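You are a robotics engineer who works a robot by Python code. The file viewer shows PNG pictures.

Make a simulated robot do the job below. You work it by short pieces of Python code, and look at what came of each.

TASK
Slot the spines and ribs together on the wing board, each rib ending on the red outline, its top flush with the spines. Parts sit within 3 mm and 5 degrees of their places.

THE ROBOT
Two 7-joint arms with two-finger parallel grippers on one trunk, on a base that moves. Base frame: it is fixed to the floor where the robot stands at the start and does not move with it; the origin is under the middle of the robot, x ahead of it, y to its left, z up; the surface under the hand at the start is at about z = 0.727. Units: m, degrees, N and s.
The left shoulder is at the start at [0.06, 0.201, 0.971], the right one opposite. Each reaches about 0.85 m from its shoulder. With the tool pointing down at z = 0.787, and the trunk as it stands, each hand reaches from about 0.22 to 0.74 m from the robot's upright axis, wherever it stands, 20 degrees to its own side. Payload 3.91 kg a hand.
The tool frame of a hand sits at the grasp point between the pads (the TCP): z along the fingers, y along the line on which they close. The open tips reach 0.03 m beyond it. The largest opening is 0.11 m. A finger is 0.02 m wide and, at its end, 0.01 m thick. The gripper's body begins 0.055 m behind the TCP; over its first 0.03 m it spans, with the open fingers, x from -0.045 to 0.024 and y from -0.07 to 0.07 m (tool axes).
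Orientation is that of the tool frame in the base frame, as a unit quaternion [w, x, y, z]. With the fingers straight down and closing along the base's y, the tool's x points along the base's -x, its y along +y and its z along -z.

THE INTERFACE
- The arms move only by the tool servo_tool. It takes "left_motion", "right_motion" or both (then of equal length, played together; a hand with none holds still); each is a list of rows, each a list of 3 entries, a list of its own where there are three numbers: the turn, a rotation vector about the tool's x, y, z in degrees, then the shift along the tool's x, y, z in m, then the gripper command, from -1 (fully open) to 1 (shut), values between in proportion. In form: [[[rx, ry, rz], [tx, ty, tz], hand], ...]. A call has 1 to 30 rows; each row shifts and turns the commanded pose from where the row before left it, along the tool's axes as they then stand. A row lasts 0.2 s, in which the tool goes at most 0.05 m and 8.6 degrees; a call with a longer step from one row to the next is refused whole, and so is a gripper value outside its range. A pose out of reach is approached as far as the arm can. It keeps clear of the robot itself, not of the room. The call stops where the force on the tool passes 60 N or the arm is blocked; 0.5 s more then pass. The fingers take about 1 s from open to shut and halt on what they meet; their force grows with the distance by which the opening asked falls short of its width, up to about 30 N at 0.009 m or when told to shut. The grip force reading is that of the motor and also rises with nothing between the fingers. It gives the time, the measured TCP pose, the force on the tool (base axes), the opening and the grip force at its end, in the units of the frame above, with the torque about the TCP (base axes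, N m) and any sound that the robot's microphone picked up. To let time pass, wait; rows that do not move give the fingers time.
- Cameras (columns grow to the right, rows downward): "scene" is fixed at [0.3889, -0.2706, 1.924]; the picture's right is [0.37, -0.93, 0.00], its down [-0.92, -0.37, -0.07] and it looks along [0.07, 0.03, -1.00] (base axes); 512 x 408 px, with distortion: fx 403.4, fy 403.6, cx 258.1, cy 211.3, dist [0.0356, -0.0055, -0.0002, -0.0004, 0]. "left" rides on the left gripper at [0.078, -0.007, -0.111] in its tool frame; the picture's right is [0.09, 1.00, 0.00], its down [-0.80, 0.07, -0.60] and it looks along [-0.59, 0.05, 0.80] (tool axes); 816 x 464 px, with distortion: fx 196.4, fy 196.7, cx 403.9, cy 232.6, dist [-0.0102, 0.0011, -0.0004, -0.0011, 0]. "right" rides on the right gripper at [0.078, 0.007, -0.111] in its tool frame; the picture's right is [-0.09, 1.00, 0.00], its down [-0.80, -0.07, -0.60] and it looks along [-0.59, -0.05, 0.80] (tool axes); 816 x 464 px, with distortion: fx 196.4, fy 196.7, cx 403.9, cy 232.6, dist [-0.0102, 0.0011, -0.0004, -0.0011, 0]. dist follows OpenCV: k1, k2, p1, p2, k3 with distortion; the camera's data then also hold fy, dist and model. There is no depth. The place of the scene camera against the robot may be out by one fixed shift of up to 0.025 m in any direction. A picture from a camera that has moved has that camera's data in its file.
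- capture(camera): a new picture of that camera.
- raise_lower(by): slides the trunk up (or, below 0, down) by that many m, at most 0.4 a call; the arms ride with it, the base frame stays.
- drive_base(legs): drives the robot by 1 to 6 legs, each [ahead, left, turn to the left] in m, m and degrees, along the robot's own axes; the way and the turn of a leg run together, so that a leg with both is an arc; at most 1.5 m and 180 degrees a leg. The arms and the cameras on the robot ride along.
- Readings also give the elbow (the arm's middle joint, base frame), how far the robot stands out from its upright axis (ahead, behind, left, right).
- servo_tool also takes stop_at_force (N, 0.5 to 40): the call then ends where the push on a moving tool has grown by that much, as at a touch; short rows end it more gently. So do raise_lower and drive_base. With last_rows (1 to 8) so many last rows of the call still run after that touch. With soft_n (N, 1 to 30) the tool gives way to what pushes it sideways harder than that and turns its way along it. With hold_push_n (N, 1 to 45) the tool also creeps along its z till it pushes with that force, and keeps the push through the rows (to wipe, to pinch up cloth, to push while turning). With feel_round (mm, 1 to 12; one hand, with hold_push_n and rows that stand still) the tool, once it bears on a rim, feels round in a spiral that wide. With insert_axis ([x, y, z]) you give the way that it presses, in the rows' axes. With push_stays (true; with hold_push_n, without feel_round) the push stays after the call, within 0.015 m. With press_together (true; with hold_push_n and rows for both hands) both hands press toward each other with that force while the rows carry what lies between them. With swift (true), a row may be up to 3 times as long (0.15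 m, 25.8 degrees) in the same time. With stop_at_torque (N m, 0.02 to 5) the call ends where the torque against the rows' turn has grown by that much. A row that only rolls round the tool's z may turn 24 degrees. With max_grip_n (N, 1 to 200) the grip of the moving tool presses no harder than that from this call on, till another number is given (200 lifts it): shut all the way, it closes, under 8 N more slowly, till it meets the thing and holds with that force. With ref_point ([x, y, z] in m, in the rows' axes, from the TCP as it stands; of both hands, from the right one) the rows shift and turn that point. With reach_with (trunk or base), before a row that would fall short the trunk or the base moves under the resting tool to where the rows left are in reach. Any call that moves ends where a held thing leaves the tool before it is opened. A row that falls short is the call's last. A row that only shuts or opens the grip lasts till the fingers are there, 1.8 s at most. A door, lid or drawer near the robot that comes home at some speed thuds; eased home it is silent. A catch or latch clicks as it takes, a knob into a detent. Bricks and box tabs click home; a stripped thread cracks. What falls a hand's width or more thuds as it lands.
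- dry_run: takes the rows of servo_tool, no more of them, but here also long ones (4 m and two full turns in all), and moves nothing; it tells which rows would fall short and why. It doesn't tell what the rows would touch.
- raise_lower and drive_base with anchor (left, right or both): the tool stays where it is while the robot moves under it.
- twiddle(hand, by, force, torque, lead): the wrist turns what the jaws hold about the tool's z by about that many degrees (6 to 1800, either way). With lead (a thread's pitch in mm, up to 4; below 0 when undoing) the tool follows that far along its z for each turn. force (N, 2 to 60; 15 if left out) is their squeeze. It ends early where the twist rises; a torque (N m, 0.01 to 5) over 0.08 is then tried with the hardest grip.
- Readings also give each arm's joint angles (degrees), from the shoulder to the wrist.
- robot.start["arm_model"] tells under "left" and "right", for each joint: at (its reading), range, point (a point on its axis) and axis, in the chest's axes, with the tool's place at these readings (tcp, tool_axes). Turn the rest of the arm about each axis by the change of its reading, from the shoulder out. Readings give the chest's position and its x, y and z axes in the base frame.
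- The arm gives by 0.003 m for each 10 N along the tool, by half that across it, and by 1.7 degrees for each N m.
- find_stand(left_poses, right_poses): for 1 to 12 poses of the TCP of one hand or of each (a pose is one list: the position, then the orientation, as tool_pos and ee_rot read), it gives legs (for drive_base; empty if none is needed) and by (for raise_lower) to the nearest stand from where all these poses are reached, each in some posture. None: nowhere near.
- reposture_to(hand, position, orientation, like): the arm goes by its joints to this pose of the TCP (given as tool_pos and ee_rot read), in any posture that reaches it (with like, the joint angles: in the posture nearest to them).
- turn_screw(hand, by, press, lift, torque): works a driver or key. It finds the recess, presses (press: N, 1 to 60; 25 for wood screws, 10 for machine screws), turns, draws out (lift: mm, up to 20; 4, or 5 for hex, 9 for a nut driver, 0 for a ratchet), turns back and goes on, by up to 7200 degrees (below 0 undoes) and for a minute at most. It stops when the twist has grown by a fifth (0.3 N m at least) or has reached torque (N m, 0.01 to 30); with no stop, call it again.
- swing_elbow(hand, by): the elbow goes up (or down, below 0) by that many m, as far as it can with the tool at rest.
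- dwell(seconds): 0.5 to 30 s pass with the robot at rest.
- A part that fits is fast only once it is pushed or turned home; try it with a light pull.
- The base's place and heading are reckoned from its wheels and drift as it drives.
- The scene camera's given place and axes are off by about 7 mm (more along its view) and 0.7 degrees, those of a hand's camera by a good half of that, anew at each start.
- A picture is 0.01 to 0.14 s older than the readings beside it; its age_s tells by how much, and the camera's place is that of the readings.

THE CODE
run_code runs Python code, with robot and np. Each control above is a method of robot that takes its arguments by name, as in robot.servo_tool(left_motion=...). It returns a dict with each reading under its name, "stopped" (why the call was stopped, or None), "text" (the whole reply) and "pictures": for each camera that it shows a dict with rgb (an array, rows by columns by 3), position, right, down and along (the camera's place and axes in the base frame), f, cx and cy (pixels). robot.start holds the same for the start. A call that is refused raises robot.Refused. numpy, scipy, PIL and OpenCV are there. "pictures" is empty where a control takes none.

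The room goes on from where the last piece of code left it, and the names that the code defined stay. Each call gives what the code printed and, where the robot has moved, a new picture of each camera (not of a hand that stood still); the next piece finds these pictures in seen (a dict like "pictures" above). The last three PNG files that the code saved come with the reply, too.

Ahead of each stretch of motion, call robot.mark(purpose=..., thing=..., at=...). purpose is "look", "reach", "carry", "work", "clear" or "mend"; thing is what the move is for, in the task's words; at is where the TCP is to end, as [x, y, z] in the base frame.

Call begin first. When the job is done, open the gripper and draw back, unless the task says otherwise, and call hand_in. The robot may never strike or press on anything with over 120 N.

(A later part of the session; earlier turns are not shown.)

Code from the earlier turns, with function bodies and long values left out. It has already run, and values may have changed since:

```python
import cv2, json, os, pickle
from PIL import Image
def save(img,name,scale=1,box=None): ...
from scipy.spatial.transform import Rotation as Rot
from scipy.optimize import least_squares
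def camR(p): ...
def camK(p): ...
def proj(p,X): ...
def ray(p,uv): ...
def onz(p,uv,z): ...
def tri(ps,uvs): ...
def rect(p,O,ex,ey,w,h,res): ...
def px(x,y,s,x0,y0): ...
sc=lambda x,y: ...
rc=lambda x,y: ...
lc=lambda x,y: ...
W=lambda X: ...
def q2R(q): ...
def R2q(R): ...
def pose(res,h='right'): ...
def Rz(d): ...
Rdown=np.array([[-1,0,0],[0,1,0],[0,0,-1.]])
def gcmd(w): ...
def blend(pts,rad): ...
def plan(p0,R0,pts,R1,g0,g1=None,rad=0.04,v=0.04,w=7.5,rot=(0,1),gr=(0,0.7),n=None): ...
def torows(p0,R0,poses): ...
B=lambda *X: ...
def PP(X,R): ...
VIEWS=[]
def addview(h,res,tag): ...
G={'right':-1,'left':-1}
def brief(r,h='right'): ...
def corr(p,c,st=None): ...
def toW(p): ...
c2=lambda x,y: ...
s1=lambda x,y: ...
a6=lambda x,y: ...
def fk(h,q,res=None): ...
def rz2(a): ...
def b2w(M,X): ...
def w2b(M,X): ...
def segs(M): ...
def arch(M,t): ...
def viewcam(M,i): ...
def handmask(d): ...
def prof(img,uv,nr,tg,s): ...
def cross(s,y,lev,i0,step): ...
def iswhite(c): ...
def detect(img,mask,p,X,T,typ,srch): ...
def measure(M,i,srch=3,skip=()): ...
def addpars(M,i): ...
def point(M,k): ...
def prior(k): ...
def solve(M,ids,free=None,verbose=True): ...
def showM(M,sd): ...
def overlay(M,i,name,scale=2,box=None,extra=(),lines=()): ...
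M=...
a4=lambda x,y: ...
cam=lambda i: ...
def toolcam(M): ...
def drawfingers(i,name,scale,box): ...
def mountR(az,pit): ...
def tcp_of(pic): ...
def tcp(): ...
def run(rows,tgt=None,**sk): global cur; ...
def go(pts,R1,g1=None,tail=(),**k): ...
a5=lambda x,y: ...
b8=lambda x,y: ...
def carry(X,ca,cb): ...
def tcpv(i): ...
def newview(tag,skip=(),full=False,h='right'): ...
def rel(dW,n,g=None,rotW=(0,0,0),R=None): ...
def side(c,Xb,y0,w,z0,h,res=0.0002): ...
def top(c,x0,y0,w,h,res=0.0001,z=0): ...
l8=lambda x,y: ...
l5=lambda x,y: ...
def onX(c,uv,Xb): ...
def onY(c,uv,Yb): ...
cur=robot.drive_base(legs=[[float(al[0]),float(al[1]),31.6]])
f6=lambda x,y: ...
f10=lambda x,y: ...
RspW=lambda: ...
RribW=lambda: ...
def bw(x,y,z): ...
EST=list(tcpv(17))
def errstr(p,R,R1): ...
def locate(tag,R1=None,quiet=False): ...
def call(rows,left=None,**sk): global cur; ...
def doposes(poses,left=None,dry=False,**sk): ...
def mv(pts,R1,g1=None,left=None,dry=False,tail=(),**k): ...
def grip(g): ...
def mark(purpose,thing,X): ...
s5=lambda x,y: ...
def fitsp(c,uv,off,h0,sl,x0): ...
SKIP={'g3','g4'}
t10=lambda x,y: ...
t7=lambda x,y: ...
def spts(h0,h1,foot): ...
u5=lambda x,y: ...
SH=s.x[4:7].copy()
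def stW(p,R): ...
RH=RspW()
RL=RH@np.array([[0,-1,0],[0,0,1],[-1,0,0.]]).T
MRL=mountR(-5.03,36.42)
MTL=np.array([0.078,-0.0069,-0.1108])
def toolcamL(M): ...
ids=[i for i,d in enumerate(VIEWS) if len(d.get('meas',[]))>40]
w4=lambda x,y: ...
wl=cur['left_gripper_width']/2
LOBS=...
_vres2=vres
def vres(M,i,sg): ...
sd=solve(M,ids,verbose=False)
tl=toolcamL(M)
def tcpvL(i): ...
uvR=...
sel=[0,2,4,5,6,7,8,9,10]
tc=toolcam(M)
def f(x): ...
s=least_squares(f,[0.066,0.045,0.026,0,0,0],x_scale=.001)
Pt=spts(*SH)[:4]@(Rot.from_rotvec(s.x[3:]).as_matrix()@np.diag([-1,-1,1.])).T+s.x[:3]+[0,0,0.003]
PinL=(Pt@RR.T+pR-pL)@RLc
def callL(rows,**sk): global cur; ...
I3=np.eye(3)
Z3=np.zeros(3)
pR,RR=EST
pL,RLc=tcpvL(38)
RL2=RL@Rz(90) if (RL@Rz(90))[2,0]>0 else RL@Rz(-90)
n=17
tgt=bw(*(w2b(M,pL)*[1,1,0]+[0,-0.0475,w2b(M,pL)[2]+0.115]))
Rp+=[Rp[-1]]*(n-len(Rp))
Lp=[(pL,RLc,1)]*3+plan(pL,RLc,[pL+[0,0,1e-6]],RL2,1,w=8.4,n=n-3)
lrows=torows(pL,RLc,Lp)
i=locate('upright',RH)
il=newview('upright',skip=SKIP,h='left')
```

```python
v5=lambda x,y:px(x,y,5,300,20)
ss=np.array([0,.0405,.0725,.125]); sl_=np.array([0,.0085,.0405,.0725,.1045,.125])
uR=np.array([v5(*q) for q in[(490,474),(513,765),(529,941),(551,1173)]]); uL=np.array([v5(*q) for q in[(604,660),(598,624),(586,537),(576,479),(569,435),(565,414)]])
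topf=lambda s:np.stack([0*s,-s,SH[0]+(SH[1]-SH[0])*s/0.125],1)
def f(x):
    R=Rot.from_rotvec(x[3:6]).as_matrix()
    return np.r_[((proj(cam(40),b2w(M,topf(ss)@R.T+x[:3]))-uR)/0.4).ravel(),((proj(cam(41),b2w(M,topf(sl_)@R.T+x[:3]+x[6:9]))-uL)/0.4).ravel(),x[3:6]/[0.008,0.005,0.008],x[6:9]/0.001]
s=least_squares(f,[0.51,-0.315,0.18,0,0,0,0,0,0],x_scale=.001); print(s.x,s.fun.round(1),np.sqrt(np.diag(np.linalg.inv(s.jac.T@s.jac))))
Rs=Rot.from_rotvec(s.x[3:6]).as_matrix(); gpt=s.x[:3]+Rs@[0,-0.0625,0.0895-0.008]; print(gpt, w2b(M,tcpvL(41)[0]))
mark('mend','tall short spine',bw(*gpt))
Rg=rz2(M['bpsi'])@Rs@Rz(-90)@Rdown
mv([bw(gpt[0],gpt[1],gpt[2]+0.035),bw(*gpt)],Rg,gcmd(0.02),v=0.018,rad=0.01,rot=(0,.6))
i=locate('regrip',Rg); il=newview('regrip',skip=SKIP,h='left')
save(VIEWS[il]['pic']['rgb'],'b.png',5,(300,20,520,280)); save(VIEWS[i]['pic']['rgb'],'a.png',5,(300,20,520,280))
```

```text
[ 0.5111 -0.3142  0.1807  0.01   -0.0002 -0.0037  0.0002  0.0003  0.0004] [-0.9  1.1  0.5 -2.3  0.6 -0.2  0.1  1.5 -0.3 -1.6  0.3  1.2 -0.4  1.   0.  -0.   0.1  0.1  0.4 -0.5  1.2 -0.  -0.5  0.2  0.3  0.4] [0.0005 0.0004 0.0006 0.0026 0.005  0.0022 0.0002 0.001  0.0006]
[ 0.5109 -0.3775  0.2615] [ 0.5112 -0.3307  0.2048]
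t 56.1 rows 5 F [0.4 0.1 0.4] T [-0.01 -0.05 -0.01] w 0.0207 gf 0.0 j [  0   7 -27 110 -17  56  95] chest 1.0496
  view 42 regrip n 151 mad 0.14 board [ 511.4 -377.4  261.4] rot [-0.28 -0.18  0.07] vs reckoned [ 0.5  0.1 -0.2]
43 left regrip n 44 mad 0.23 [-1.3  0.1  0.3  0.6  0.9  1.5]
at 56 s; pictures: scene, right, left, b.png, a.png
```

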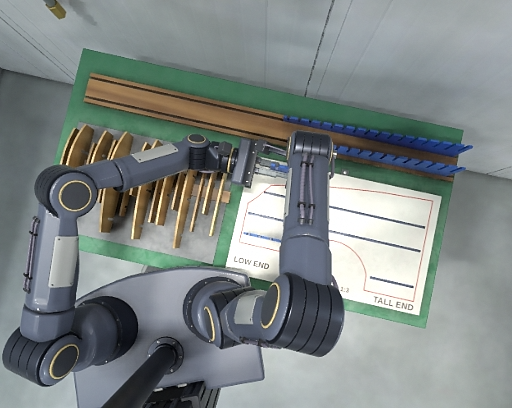

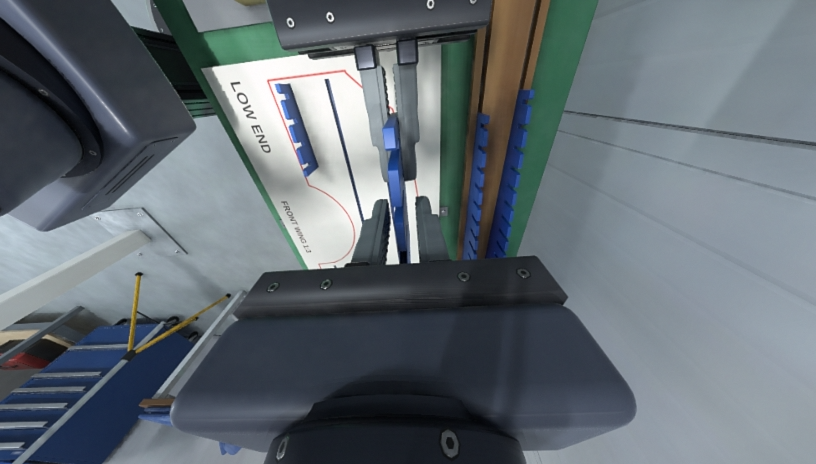

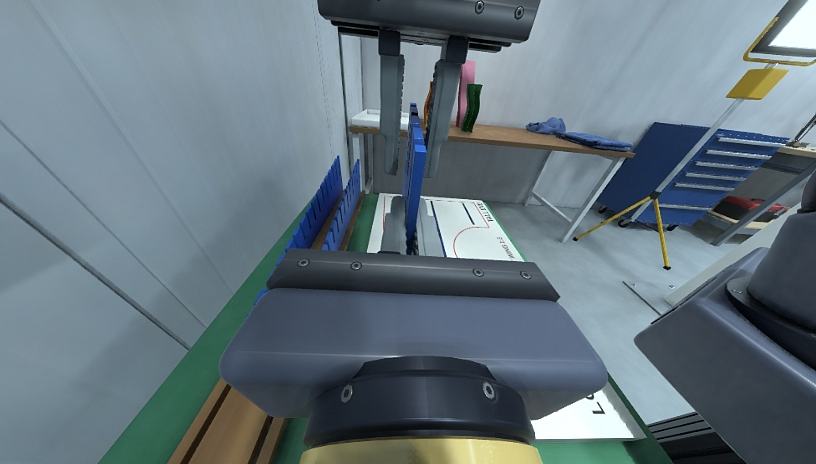

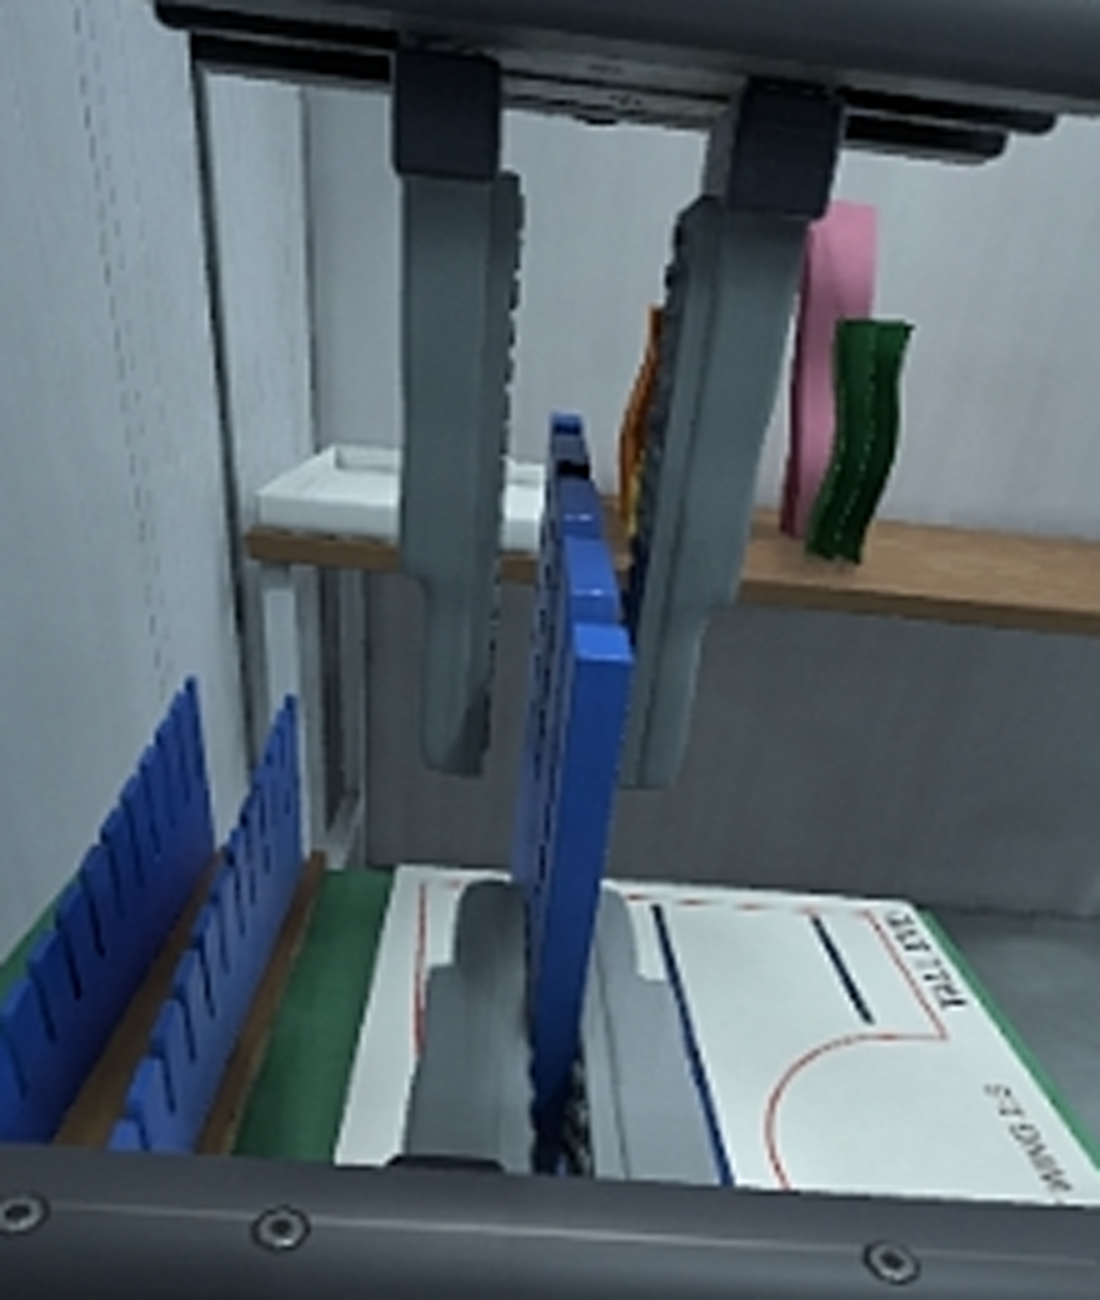

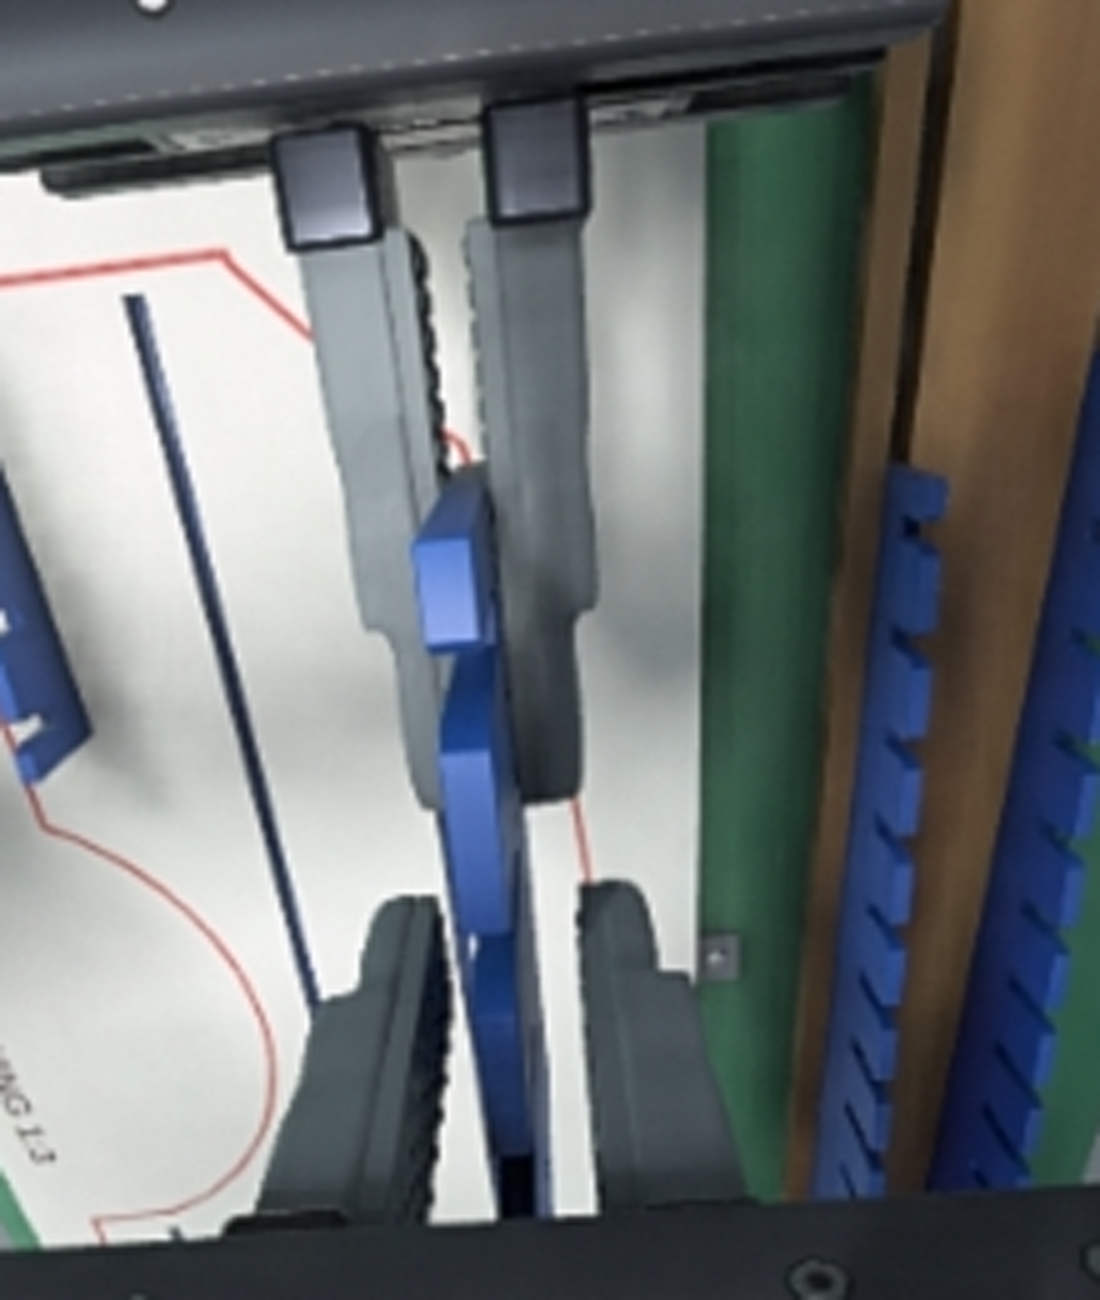

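```python
grip(1)
ig=locate('regripped',Rg)
callL([[[0,0,0],[0,0,0],gcmd(0.04)]])
pL,RLc=stW(*pose(cur,'left')); RLpark=Rz(15)@Rdown
Lp=plan(pL,RLc,[pL+[0,0.15,0.02],np.array([0.47,0.15,1.05]),np.array([0.27,0.50,1.05])],RLpark,G['left'],-1,rad=[0.08,0.2],v=0.045,w=8.4,rot=(0.1,1),n=24)
lrows=torows(pL,RLc,Lp)
yc=(M['g4L']+M['gR'])/2; zseat=0.0815-0.010
pb=w2b(M,EST[0])
Rp=plan(EST[0],EST[1],[bw(pb[0],pb[1]-0.09,pb[2]-0.02),bw(M['g4'],yc,0.15),bw(M['g4'],yc,zseat+0.018)],RspW(),1,rad=[0.06,0.05],v=0.022,n=len(lrows))
print(len(lrows),len(Rp))
print(robot.dry_run(left_motion=lrows+[[[0,0,0],[0,0,0],-1]]*(len(Rp)-len(lrows)),right_motion=torows(EST[0],EST[1],Rp))['text'])
mark('carry','tall short spine',bw(M['g4'],yc,zseat))
doposes(Rp,left=lrows)
i=locate('hover_g4',RspW())
Image.fromarray(np.hstack([cv2.resize(VIEWS[j]['pic']['rgb'][80:280,350:450],None,fx=7,fy=7,interpolation=cv2.INTER_CUBIC) for j in(ig,i)])).save('a.png')
```

```text
t 57.1 rows 1 F [-1.6  0.6 -0.6] T [0.02 0.01 0.02] w 0.0054 gf 30.1 j [  0   7 -27 109 -17  56  95] chest 1.0496
  view 44 regripped n 160 mad 0.13 board [ 511.2 -377.3  261.6] rot [-0.24 -0.08  0.08] vs reckoned [-0.2  0.1  0.2]
t 58.1 None L F [-0.6  0.7  0.6] w 0.0399 0.1 | R F [ 0.1 -0.9  0. ] w 0.0054 [-23.6, 86.6, 24.0, 67.1, 69.6, 52.5, 41.2]
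24 24
every row is in reach
t 64.0 rows 24 F [-0.2 -0.7  0.3] T [-0.01  0.01 -0.01] w 0.0054 gf 29.9 j [ 72  32 -31  97  30  38  -5] chest 1.0507
  view 45 hover_g4 n 282 mad 0.14 board [ 301.3 -722.1   88.3] rot [-0.03 -0.22  0.32] vs reckoned [ 1.4 -0.3 -1.2]
at 64 s; pictures: scene, right, left, a.png
```

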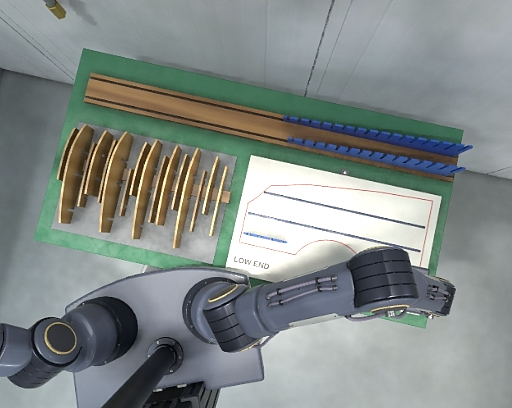

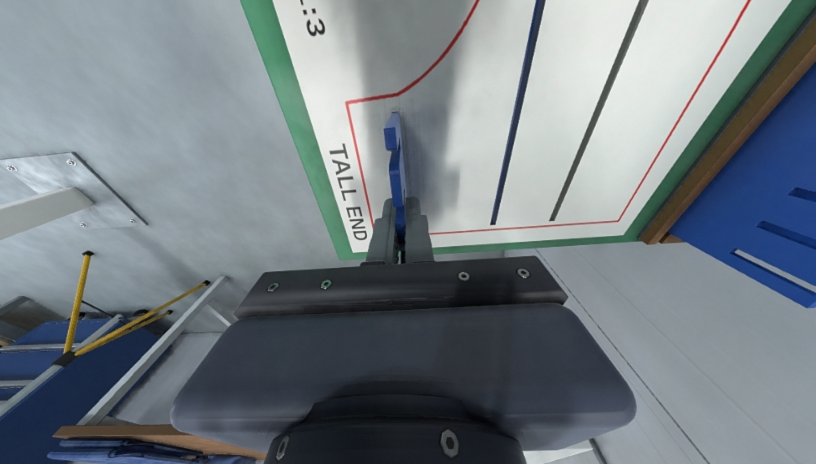

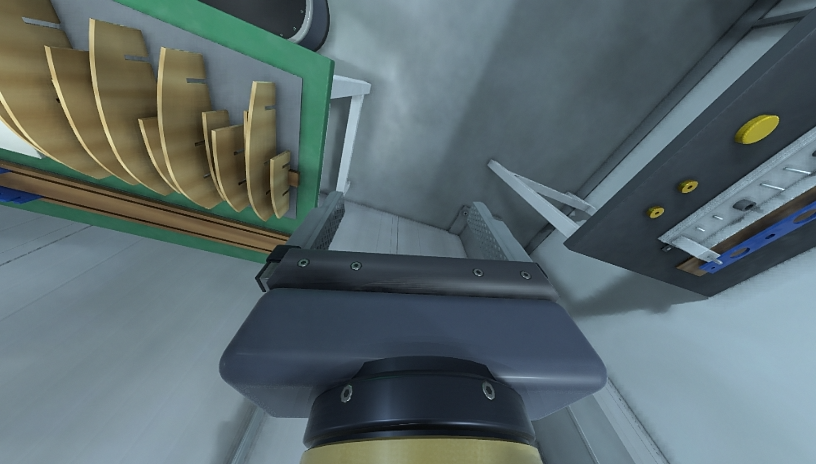

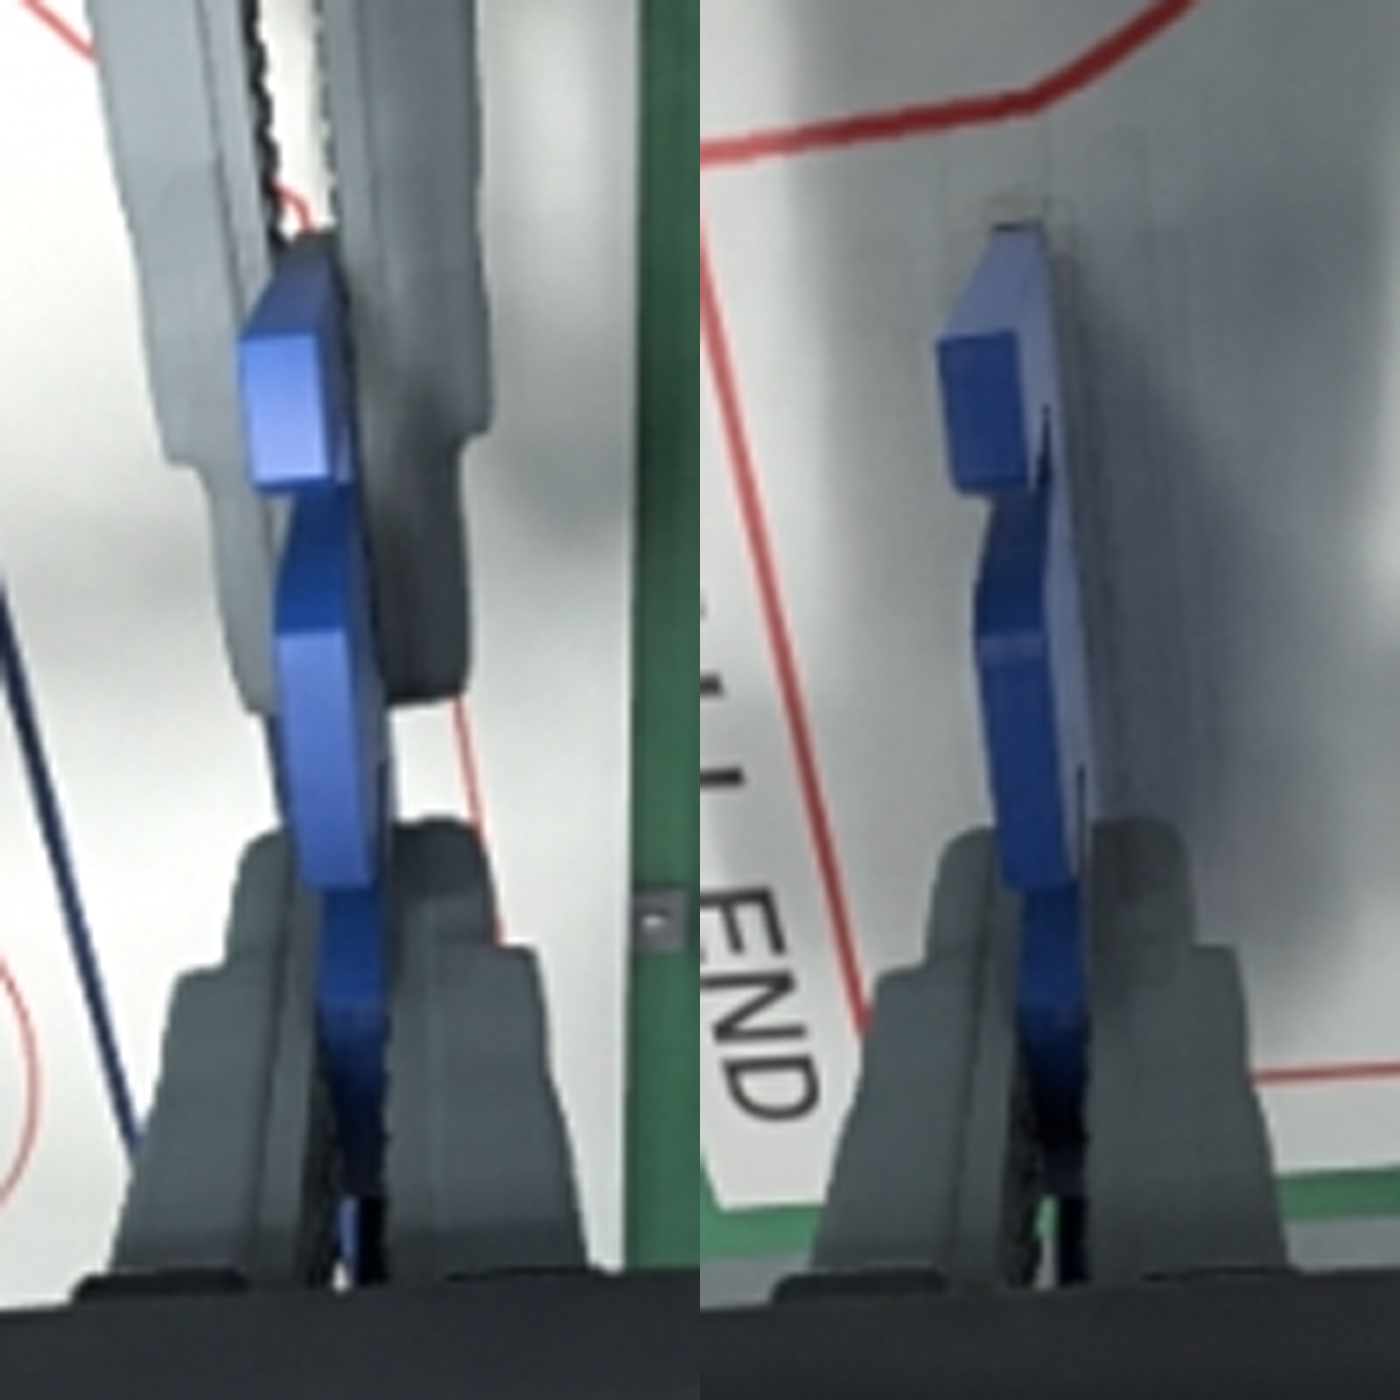

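```python
ids=[i for i,d in enumerate(VIEWS) if len(d.get('meas',[]))>40]
sd=solve(M,ids,verbose=False); showM(M,sd); tc=toolcam(M); print(tc['position'])
EST[:]=tcpv(45); print(errstr(*EST,RspW()))
k7=lambda x,y:px(x-700,y,7,350,80)
def fithand(uv,P,x0,sig=(0.001,0.0004,0.002,0.003,0.01,0.002)):
    """P: (s,h) in the part's plane; tool x = x0-s, tool z = z0-h"""
    P=np.array(P,float); tc=toolcam(M)
    def f(x):
        X=np.stack([-P[:,0],0*P[:,0],-P[:,1]],1)@Rot.from_rotvec(x[3:]).as_matrix().T+x[:3]
        return np.r_[((proj(tc,X)-uv)/[0.25,0.35]).ravel(),(x-np.r_[x0,0,0,0])/sig]
    s=least_squares(f,np.r_[x0,0,0,0],x_scale=.001); print('in hand',s.x,s.fun.round(1),np.sqrt(np.diag(np.linalg.inv(s.jac.T@s.jac)))); return s.x
hh=lambda s:SH[0]+(SH[1]-SH[0])*s/0.125
xh=fithand(np.array([k7(*q) for q in[(976.5,335),(992,481),(1011,660),(1037,886),(1018,231)]]),[(0,hh(0)),(.0085,hh(.0085)),(.0205,hh(.0205)),(.0405,hh(.0405)),(0,0)],[0.0625,0,0.0815])
Rh=Rot.from_rotvec(xh[3:]).as_matrix()
print(w2b(M,(np.array([[0,0,0],[-0.125,0,0]])@Rh.T+xh[:3])@EST[1].T+EST[0]))
print('groove left end',w2b(M,onz(cam(45),[k7(996,227),k7(1042,223)],M['zb'])))
Image.fromarray(np.clip(1.3*np.vstack([top(cam(45),0.50,-0.74,0.08,0.11,0.0001)]),0,255).astype(np.uint8)).save('a.png')
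```

```text
bpsi=-0.0093(0.8) zb=0.7252(0.4) g1=0.4748(0.4) g2=0.4049(0.4) g3=0.3450(0.4) g4=0.2998(0.4) g1L=-0.3074(0.7) g2L=-0.2755(0.4) gR=-0.7838(0.7) g3R=-0.4007(0.6) g4L=-0.6592(0.9) ox1=0.3159(0.4) ox2=0.2599(0.4) oyl=-0.2682(0.3) oyr=-0.7925(0.5) xn=0.2249(0.4) xf=0.5750(0.4) yl=-0.2451(0.3) yr=-0.8154(0.4) acx=0.2646(0.5) acy=-0.5385(0.4) ar=0.1153(0.3) cscene0=-0.0006(3.0) cscene1=-0.0029(2.9) cscene2=0.0062(0.9) cscene3=-0.0067(3.5) cscene4=0.0041(3.6) cscene5=0.0194(1.3) cright0=0.0008(0.5) cright1=-0.0058(0.6) cright2=-0.0012(0.7) cright3=0.0023(0.2) cright4=-0.0010(0.3) cright5=0.0004(0.5) cleft0=0.0004(0.8) cleft1=0.0024(0.7) cleft2=0.0069(0.8) cleft3=-0.0033(0.3) cleft4=0.0012(0.4) cleft5=-0.0094(0.5) aL_x=0.3168(0.5) aL_y=-0.4336(0.6) aR_x=0.2594(0.8) aR_y=-0.6482(0.9) nose_x=0.4368(0.4) nose_y=-0.2689(0.5) o2_x=0.5005(0.6) o2_y=-0.3233(0.7) oFR_x=0.5541(0.9) oFR_y=-0.7938(1.1) s1_0=0.0009(0.4) s1_1=0.0004(0.4) s1_2=0.0008(0.7)
[ 0.0784  0.0092 -0.1098]
board [ 301.1 -722.2   87.6] rot [-0.01 -0.21  0.36]
in hand [ 0.0631 -0.0002  0.0785  0.0033 -0.0018  0.0002] [-0.1  3.8 -0.4 -1.5 -0.4 -5.1  0.4  2.9  1.2 -0.4  0.6 -0.6 -1.5  1.1 -0.2  0.1] [0.0002 0.0002 0.0006 0.0019 0.0031 0.0018]
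[[ 0.3008 -0.6591  0.0092]
 [ 0.3016 -0.7841  0.0094]]
groove left end [[ 0.2975 -0.6593  0.    ]
 [ 0.3031 -0.6594  0.    ]]
at 64 s; pictures: a.png
```

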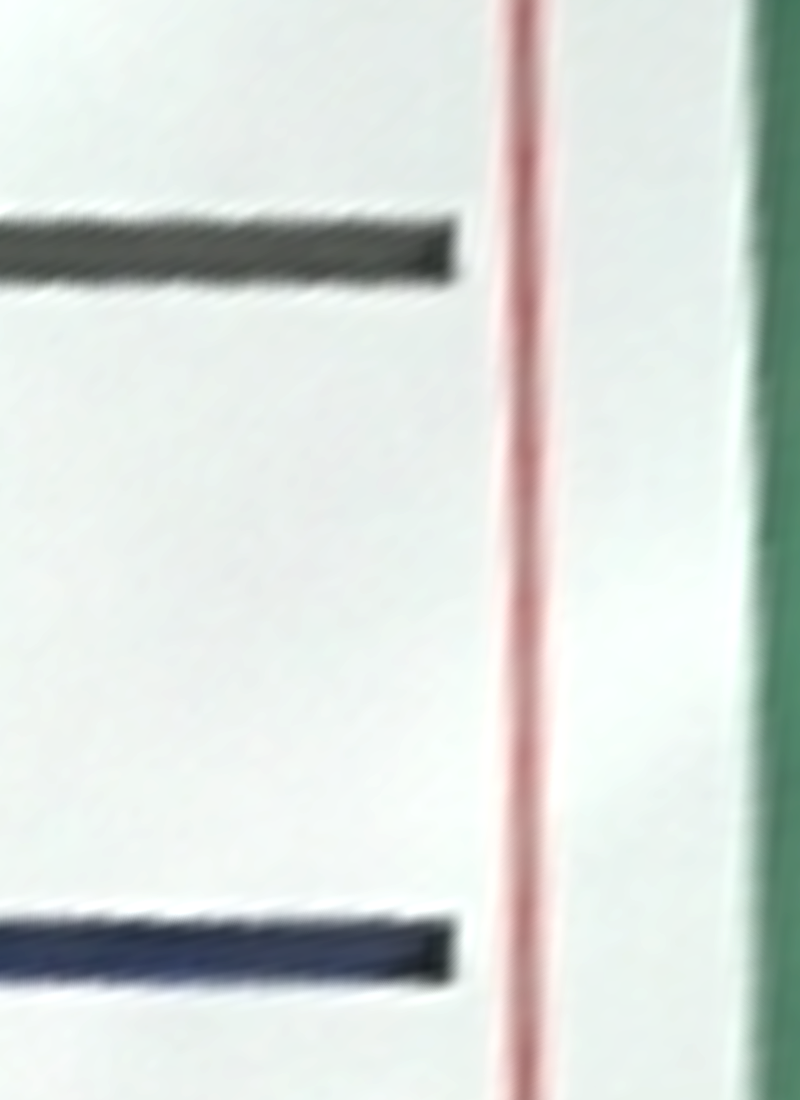

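```python
M['gR']=-0.7855; M['g4L']=-0.6593; NAMEDFIX=['gR','g4L']
def toolfor(xh,Xb,Yleft,zbot,pitch=0.):
    """tool pose that puts the part's (0,0) corner at board (Xb,Yleft,zbot)"""
    R=rz2(M['bpsi'])@Rot.from_rotvec([pitch,0,0]).as_matrix()@Rz(-90)@Rdown@Rot.from_rotvec(xh[3:]).as_matrix().T
    return bw(Xb,Yleft,zbot)-R@xh[:3],R
def ends(xh,L): return (w2b(M,(np.array([[0,0,0],[-L,0,0]])@Rot.from_rotvec(xh[3:]).as_matrix().T+xh[:3])@EST[1].T+EST[0])*1e3).round(1).tolist()
xh[3]*=0.3
p,R=toolfor(xh,M['g4'],-0.6599,0.003)
mv([p],R,v=0.004)
i=locate('mouth_g4',R); print(ends(xh,0.125))
save(VIEWS[i]['pic']['rgb'],'a.png',7,(350,80,450,280))
```

```text
t 64.9 rows 2 F [-0.6  0.7 -0.6] T [-0.04  0.01  0.01] w 0.0054 gf 29.4 j [ 72  33 -31  96  31  38  -5] chest 1.0507
  view 46 mouth_g4 n 285 mad 0.11 board [ 300.1 -723.7   81.7] rot [-0.12 -0.08 -0.14] vs reckoned [ 0.2 -0.6  0.3]
[[300.2, -660.6, 3.2], [299.9, -785.6, 3.5]]
at 65 s; pictures: scene, right, a.png
```

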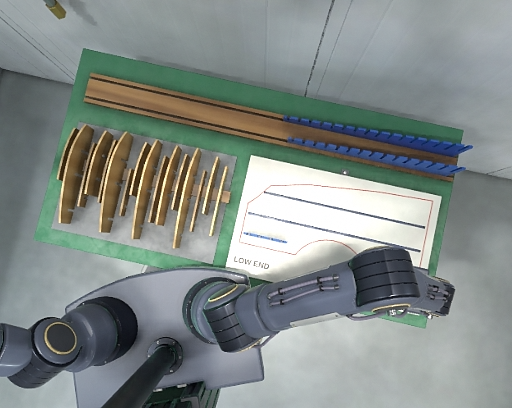

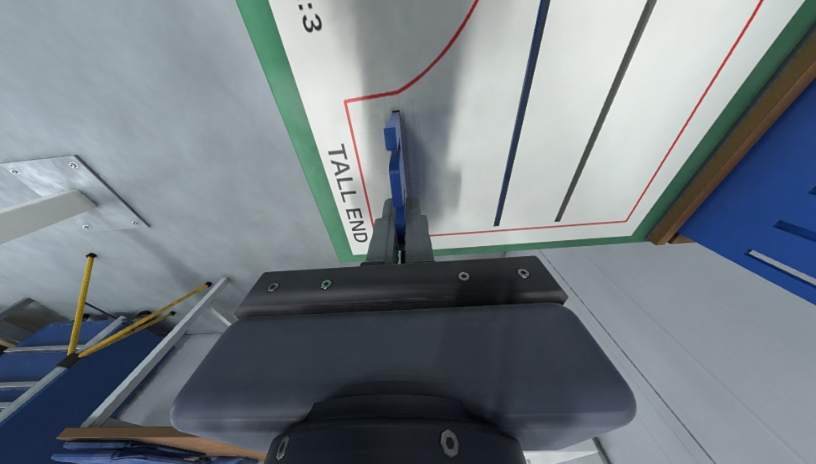

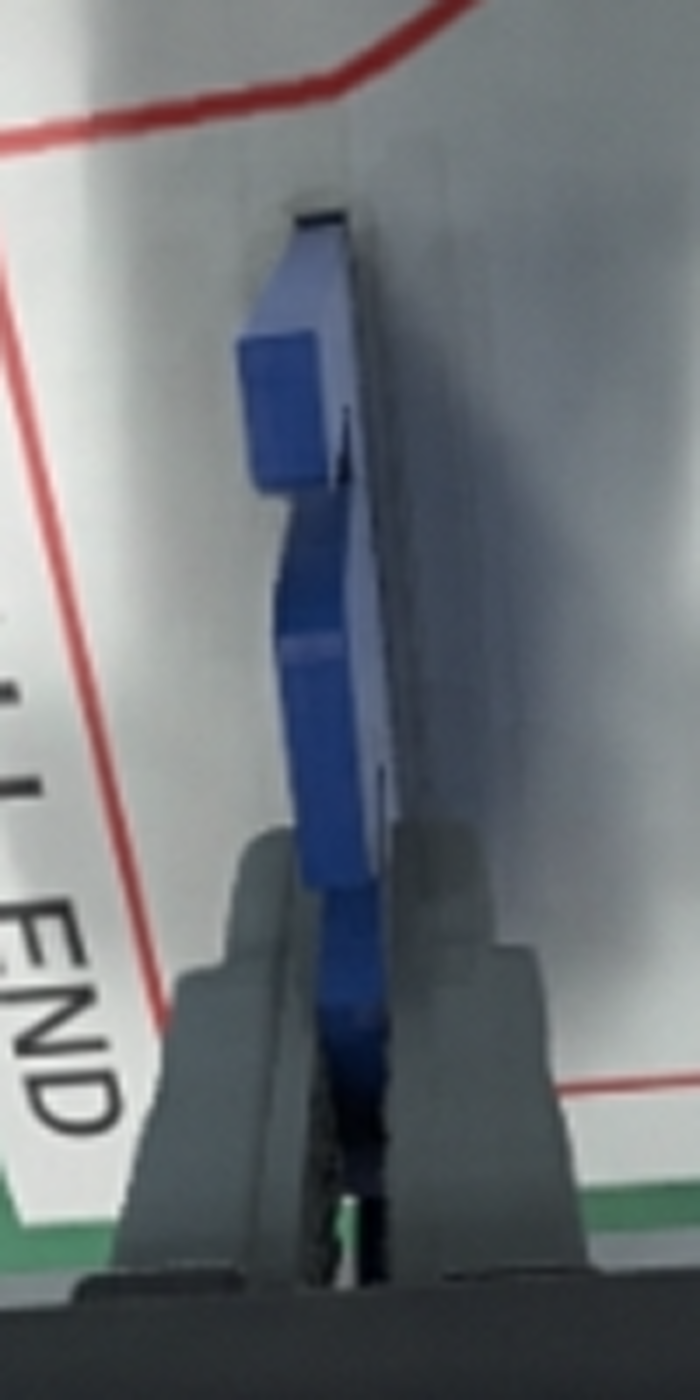

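```python
Qb=rz2(M['bpsi']); p,R=EST; p=p+Qb@[-0.0002,0.0006,0]
doposes([(p+[0,0,-d],R,1) for d in(0.001,0.003,0.005,0.007,0.009,0.011,0.013,0.015,0.017,0.019)],stop_at_force=10)
i=locate('in_g4',RspW()); print(ends(xh,0.125))
save(VIEWS[i]['pic']['rgb'],'a.png',7,(350,80,450,280))
```

```text
t 67.2 rows 10 F [-0.4 -0.1  1.4] T [-0.   -0.07  0.02] w 0.0054 gf 29.7 j [ 73  34 -30  96  32  37  -6] chest 1.0506
    ["stopped in row 9 (right hand): the force on the tool changed by as much as was asked; the commanded pose now lies on the row's line, as far along as t"]
  view 47 in_g4 n 271 mad 0.11 board [ 299.6 -723.    71.4] rot [ 0.25 -0.25 -0.13] vs reckoned [-0.3  0.1  8.7]
[[299.9, -659.6, -6.8], [299.6, -784.6, -7.1]]
at 67 s; pictures: scene, right, a.png
```

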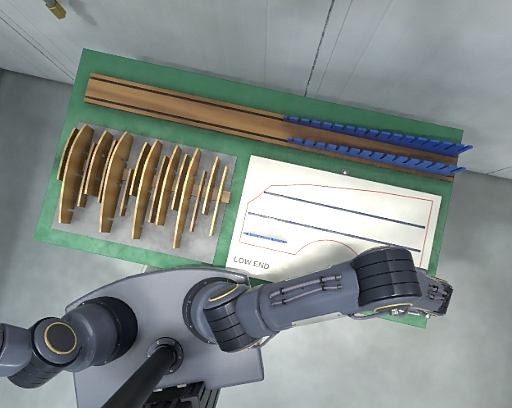

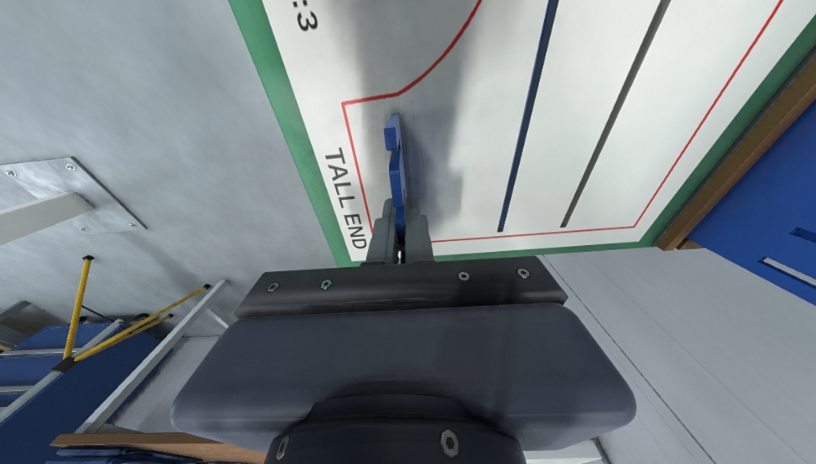

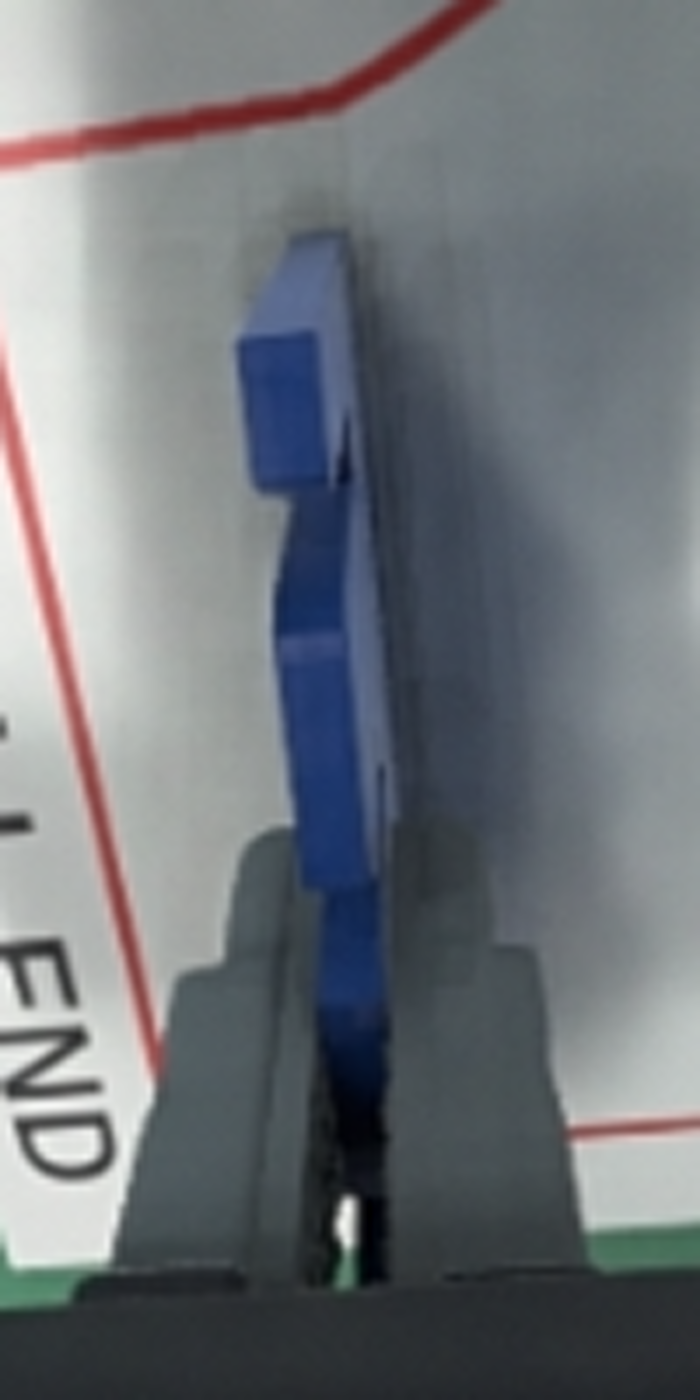

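```python
mark('clear','tall short spine',bw(M['g4'],-0.723,0.135))
grip(gcmd(0.026))
mark('reach','shorter long spine',bw(0.640,-0.612,0.052))
pb=w2b(M,EST[0])
mv([bw(pb[0],pb[1],0.165),bw(0.640,-0.612,0.165),bw(0.640,-0.612,0.118)],RspW(),rad=[0.035,0.045],v=0.045)
i=locate('hover_s1',RspW())
save(VIEWS[i]['pic']['rgb'],'a.png',5,(300,0,520,280))
```

```text
t 68.6 rows 1 F [ 0.2 -1.2 -0.4] T [-0.   -0.01  0.  ] w 0.026 gf 0.2 j [ 73  34 -30  96  32  37  -6] chest 1.0507
t 71.8 rows 13 F [ 0.8 -0.3  0.2] T [-0.02  0.    0.01] w 0.026 gf 0.0 j [ 36  49 -35  61  17  59  49] chest 1.0506
  view 48 hover_s1 n 249 mad 0.33 board [ 641.3 -611.7  116.5] rot [-0.22 -0.16 -0.12] vs reckoned [ 1.3  0.3 -1.5]
at 72 s; pictures: scene, right, a.png
```

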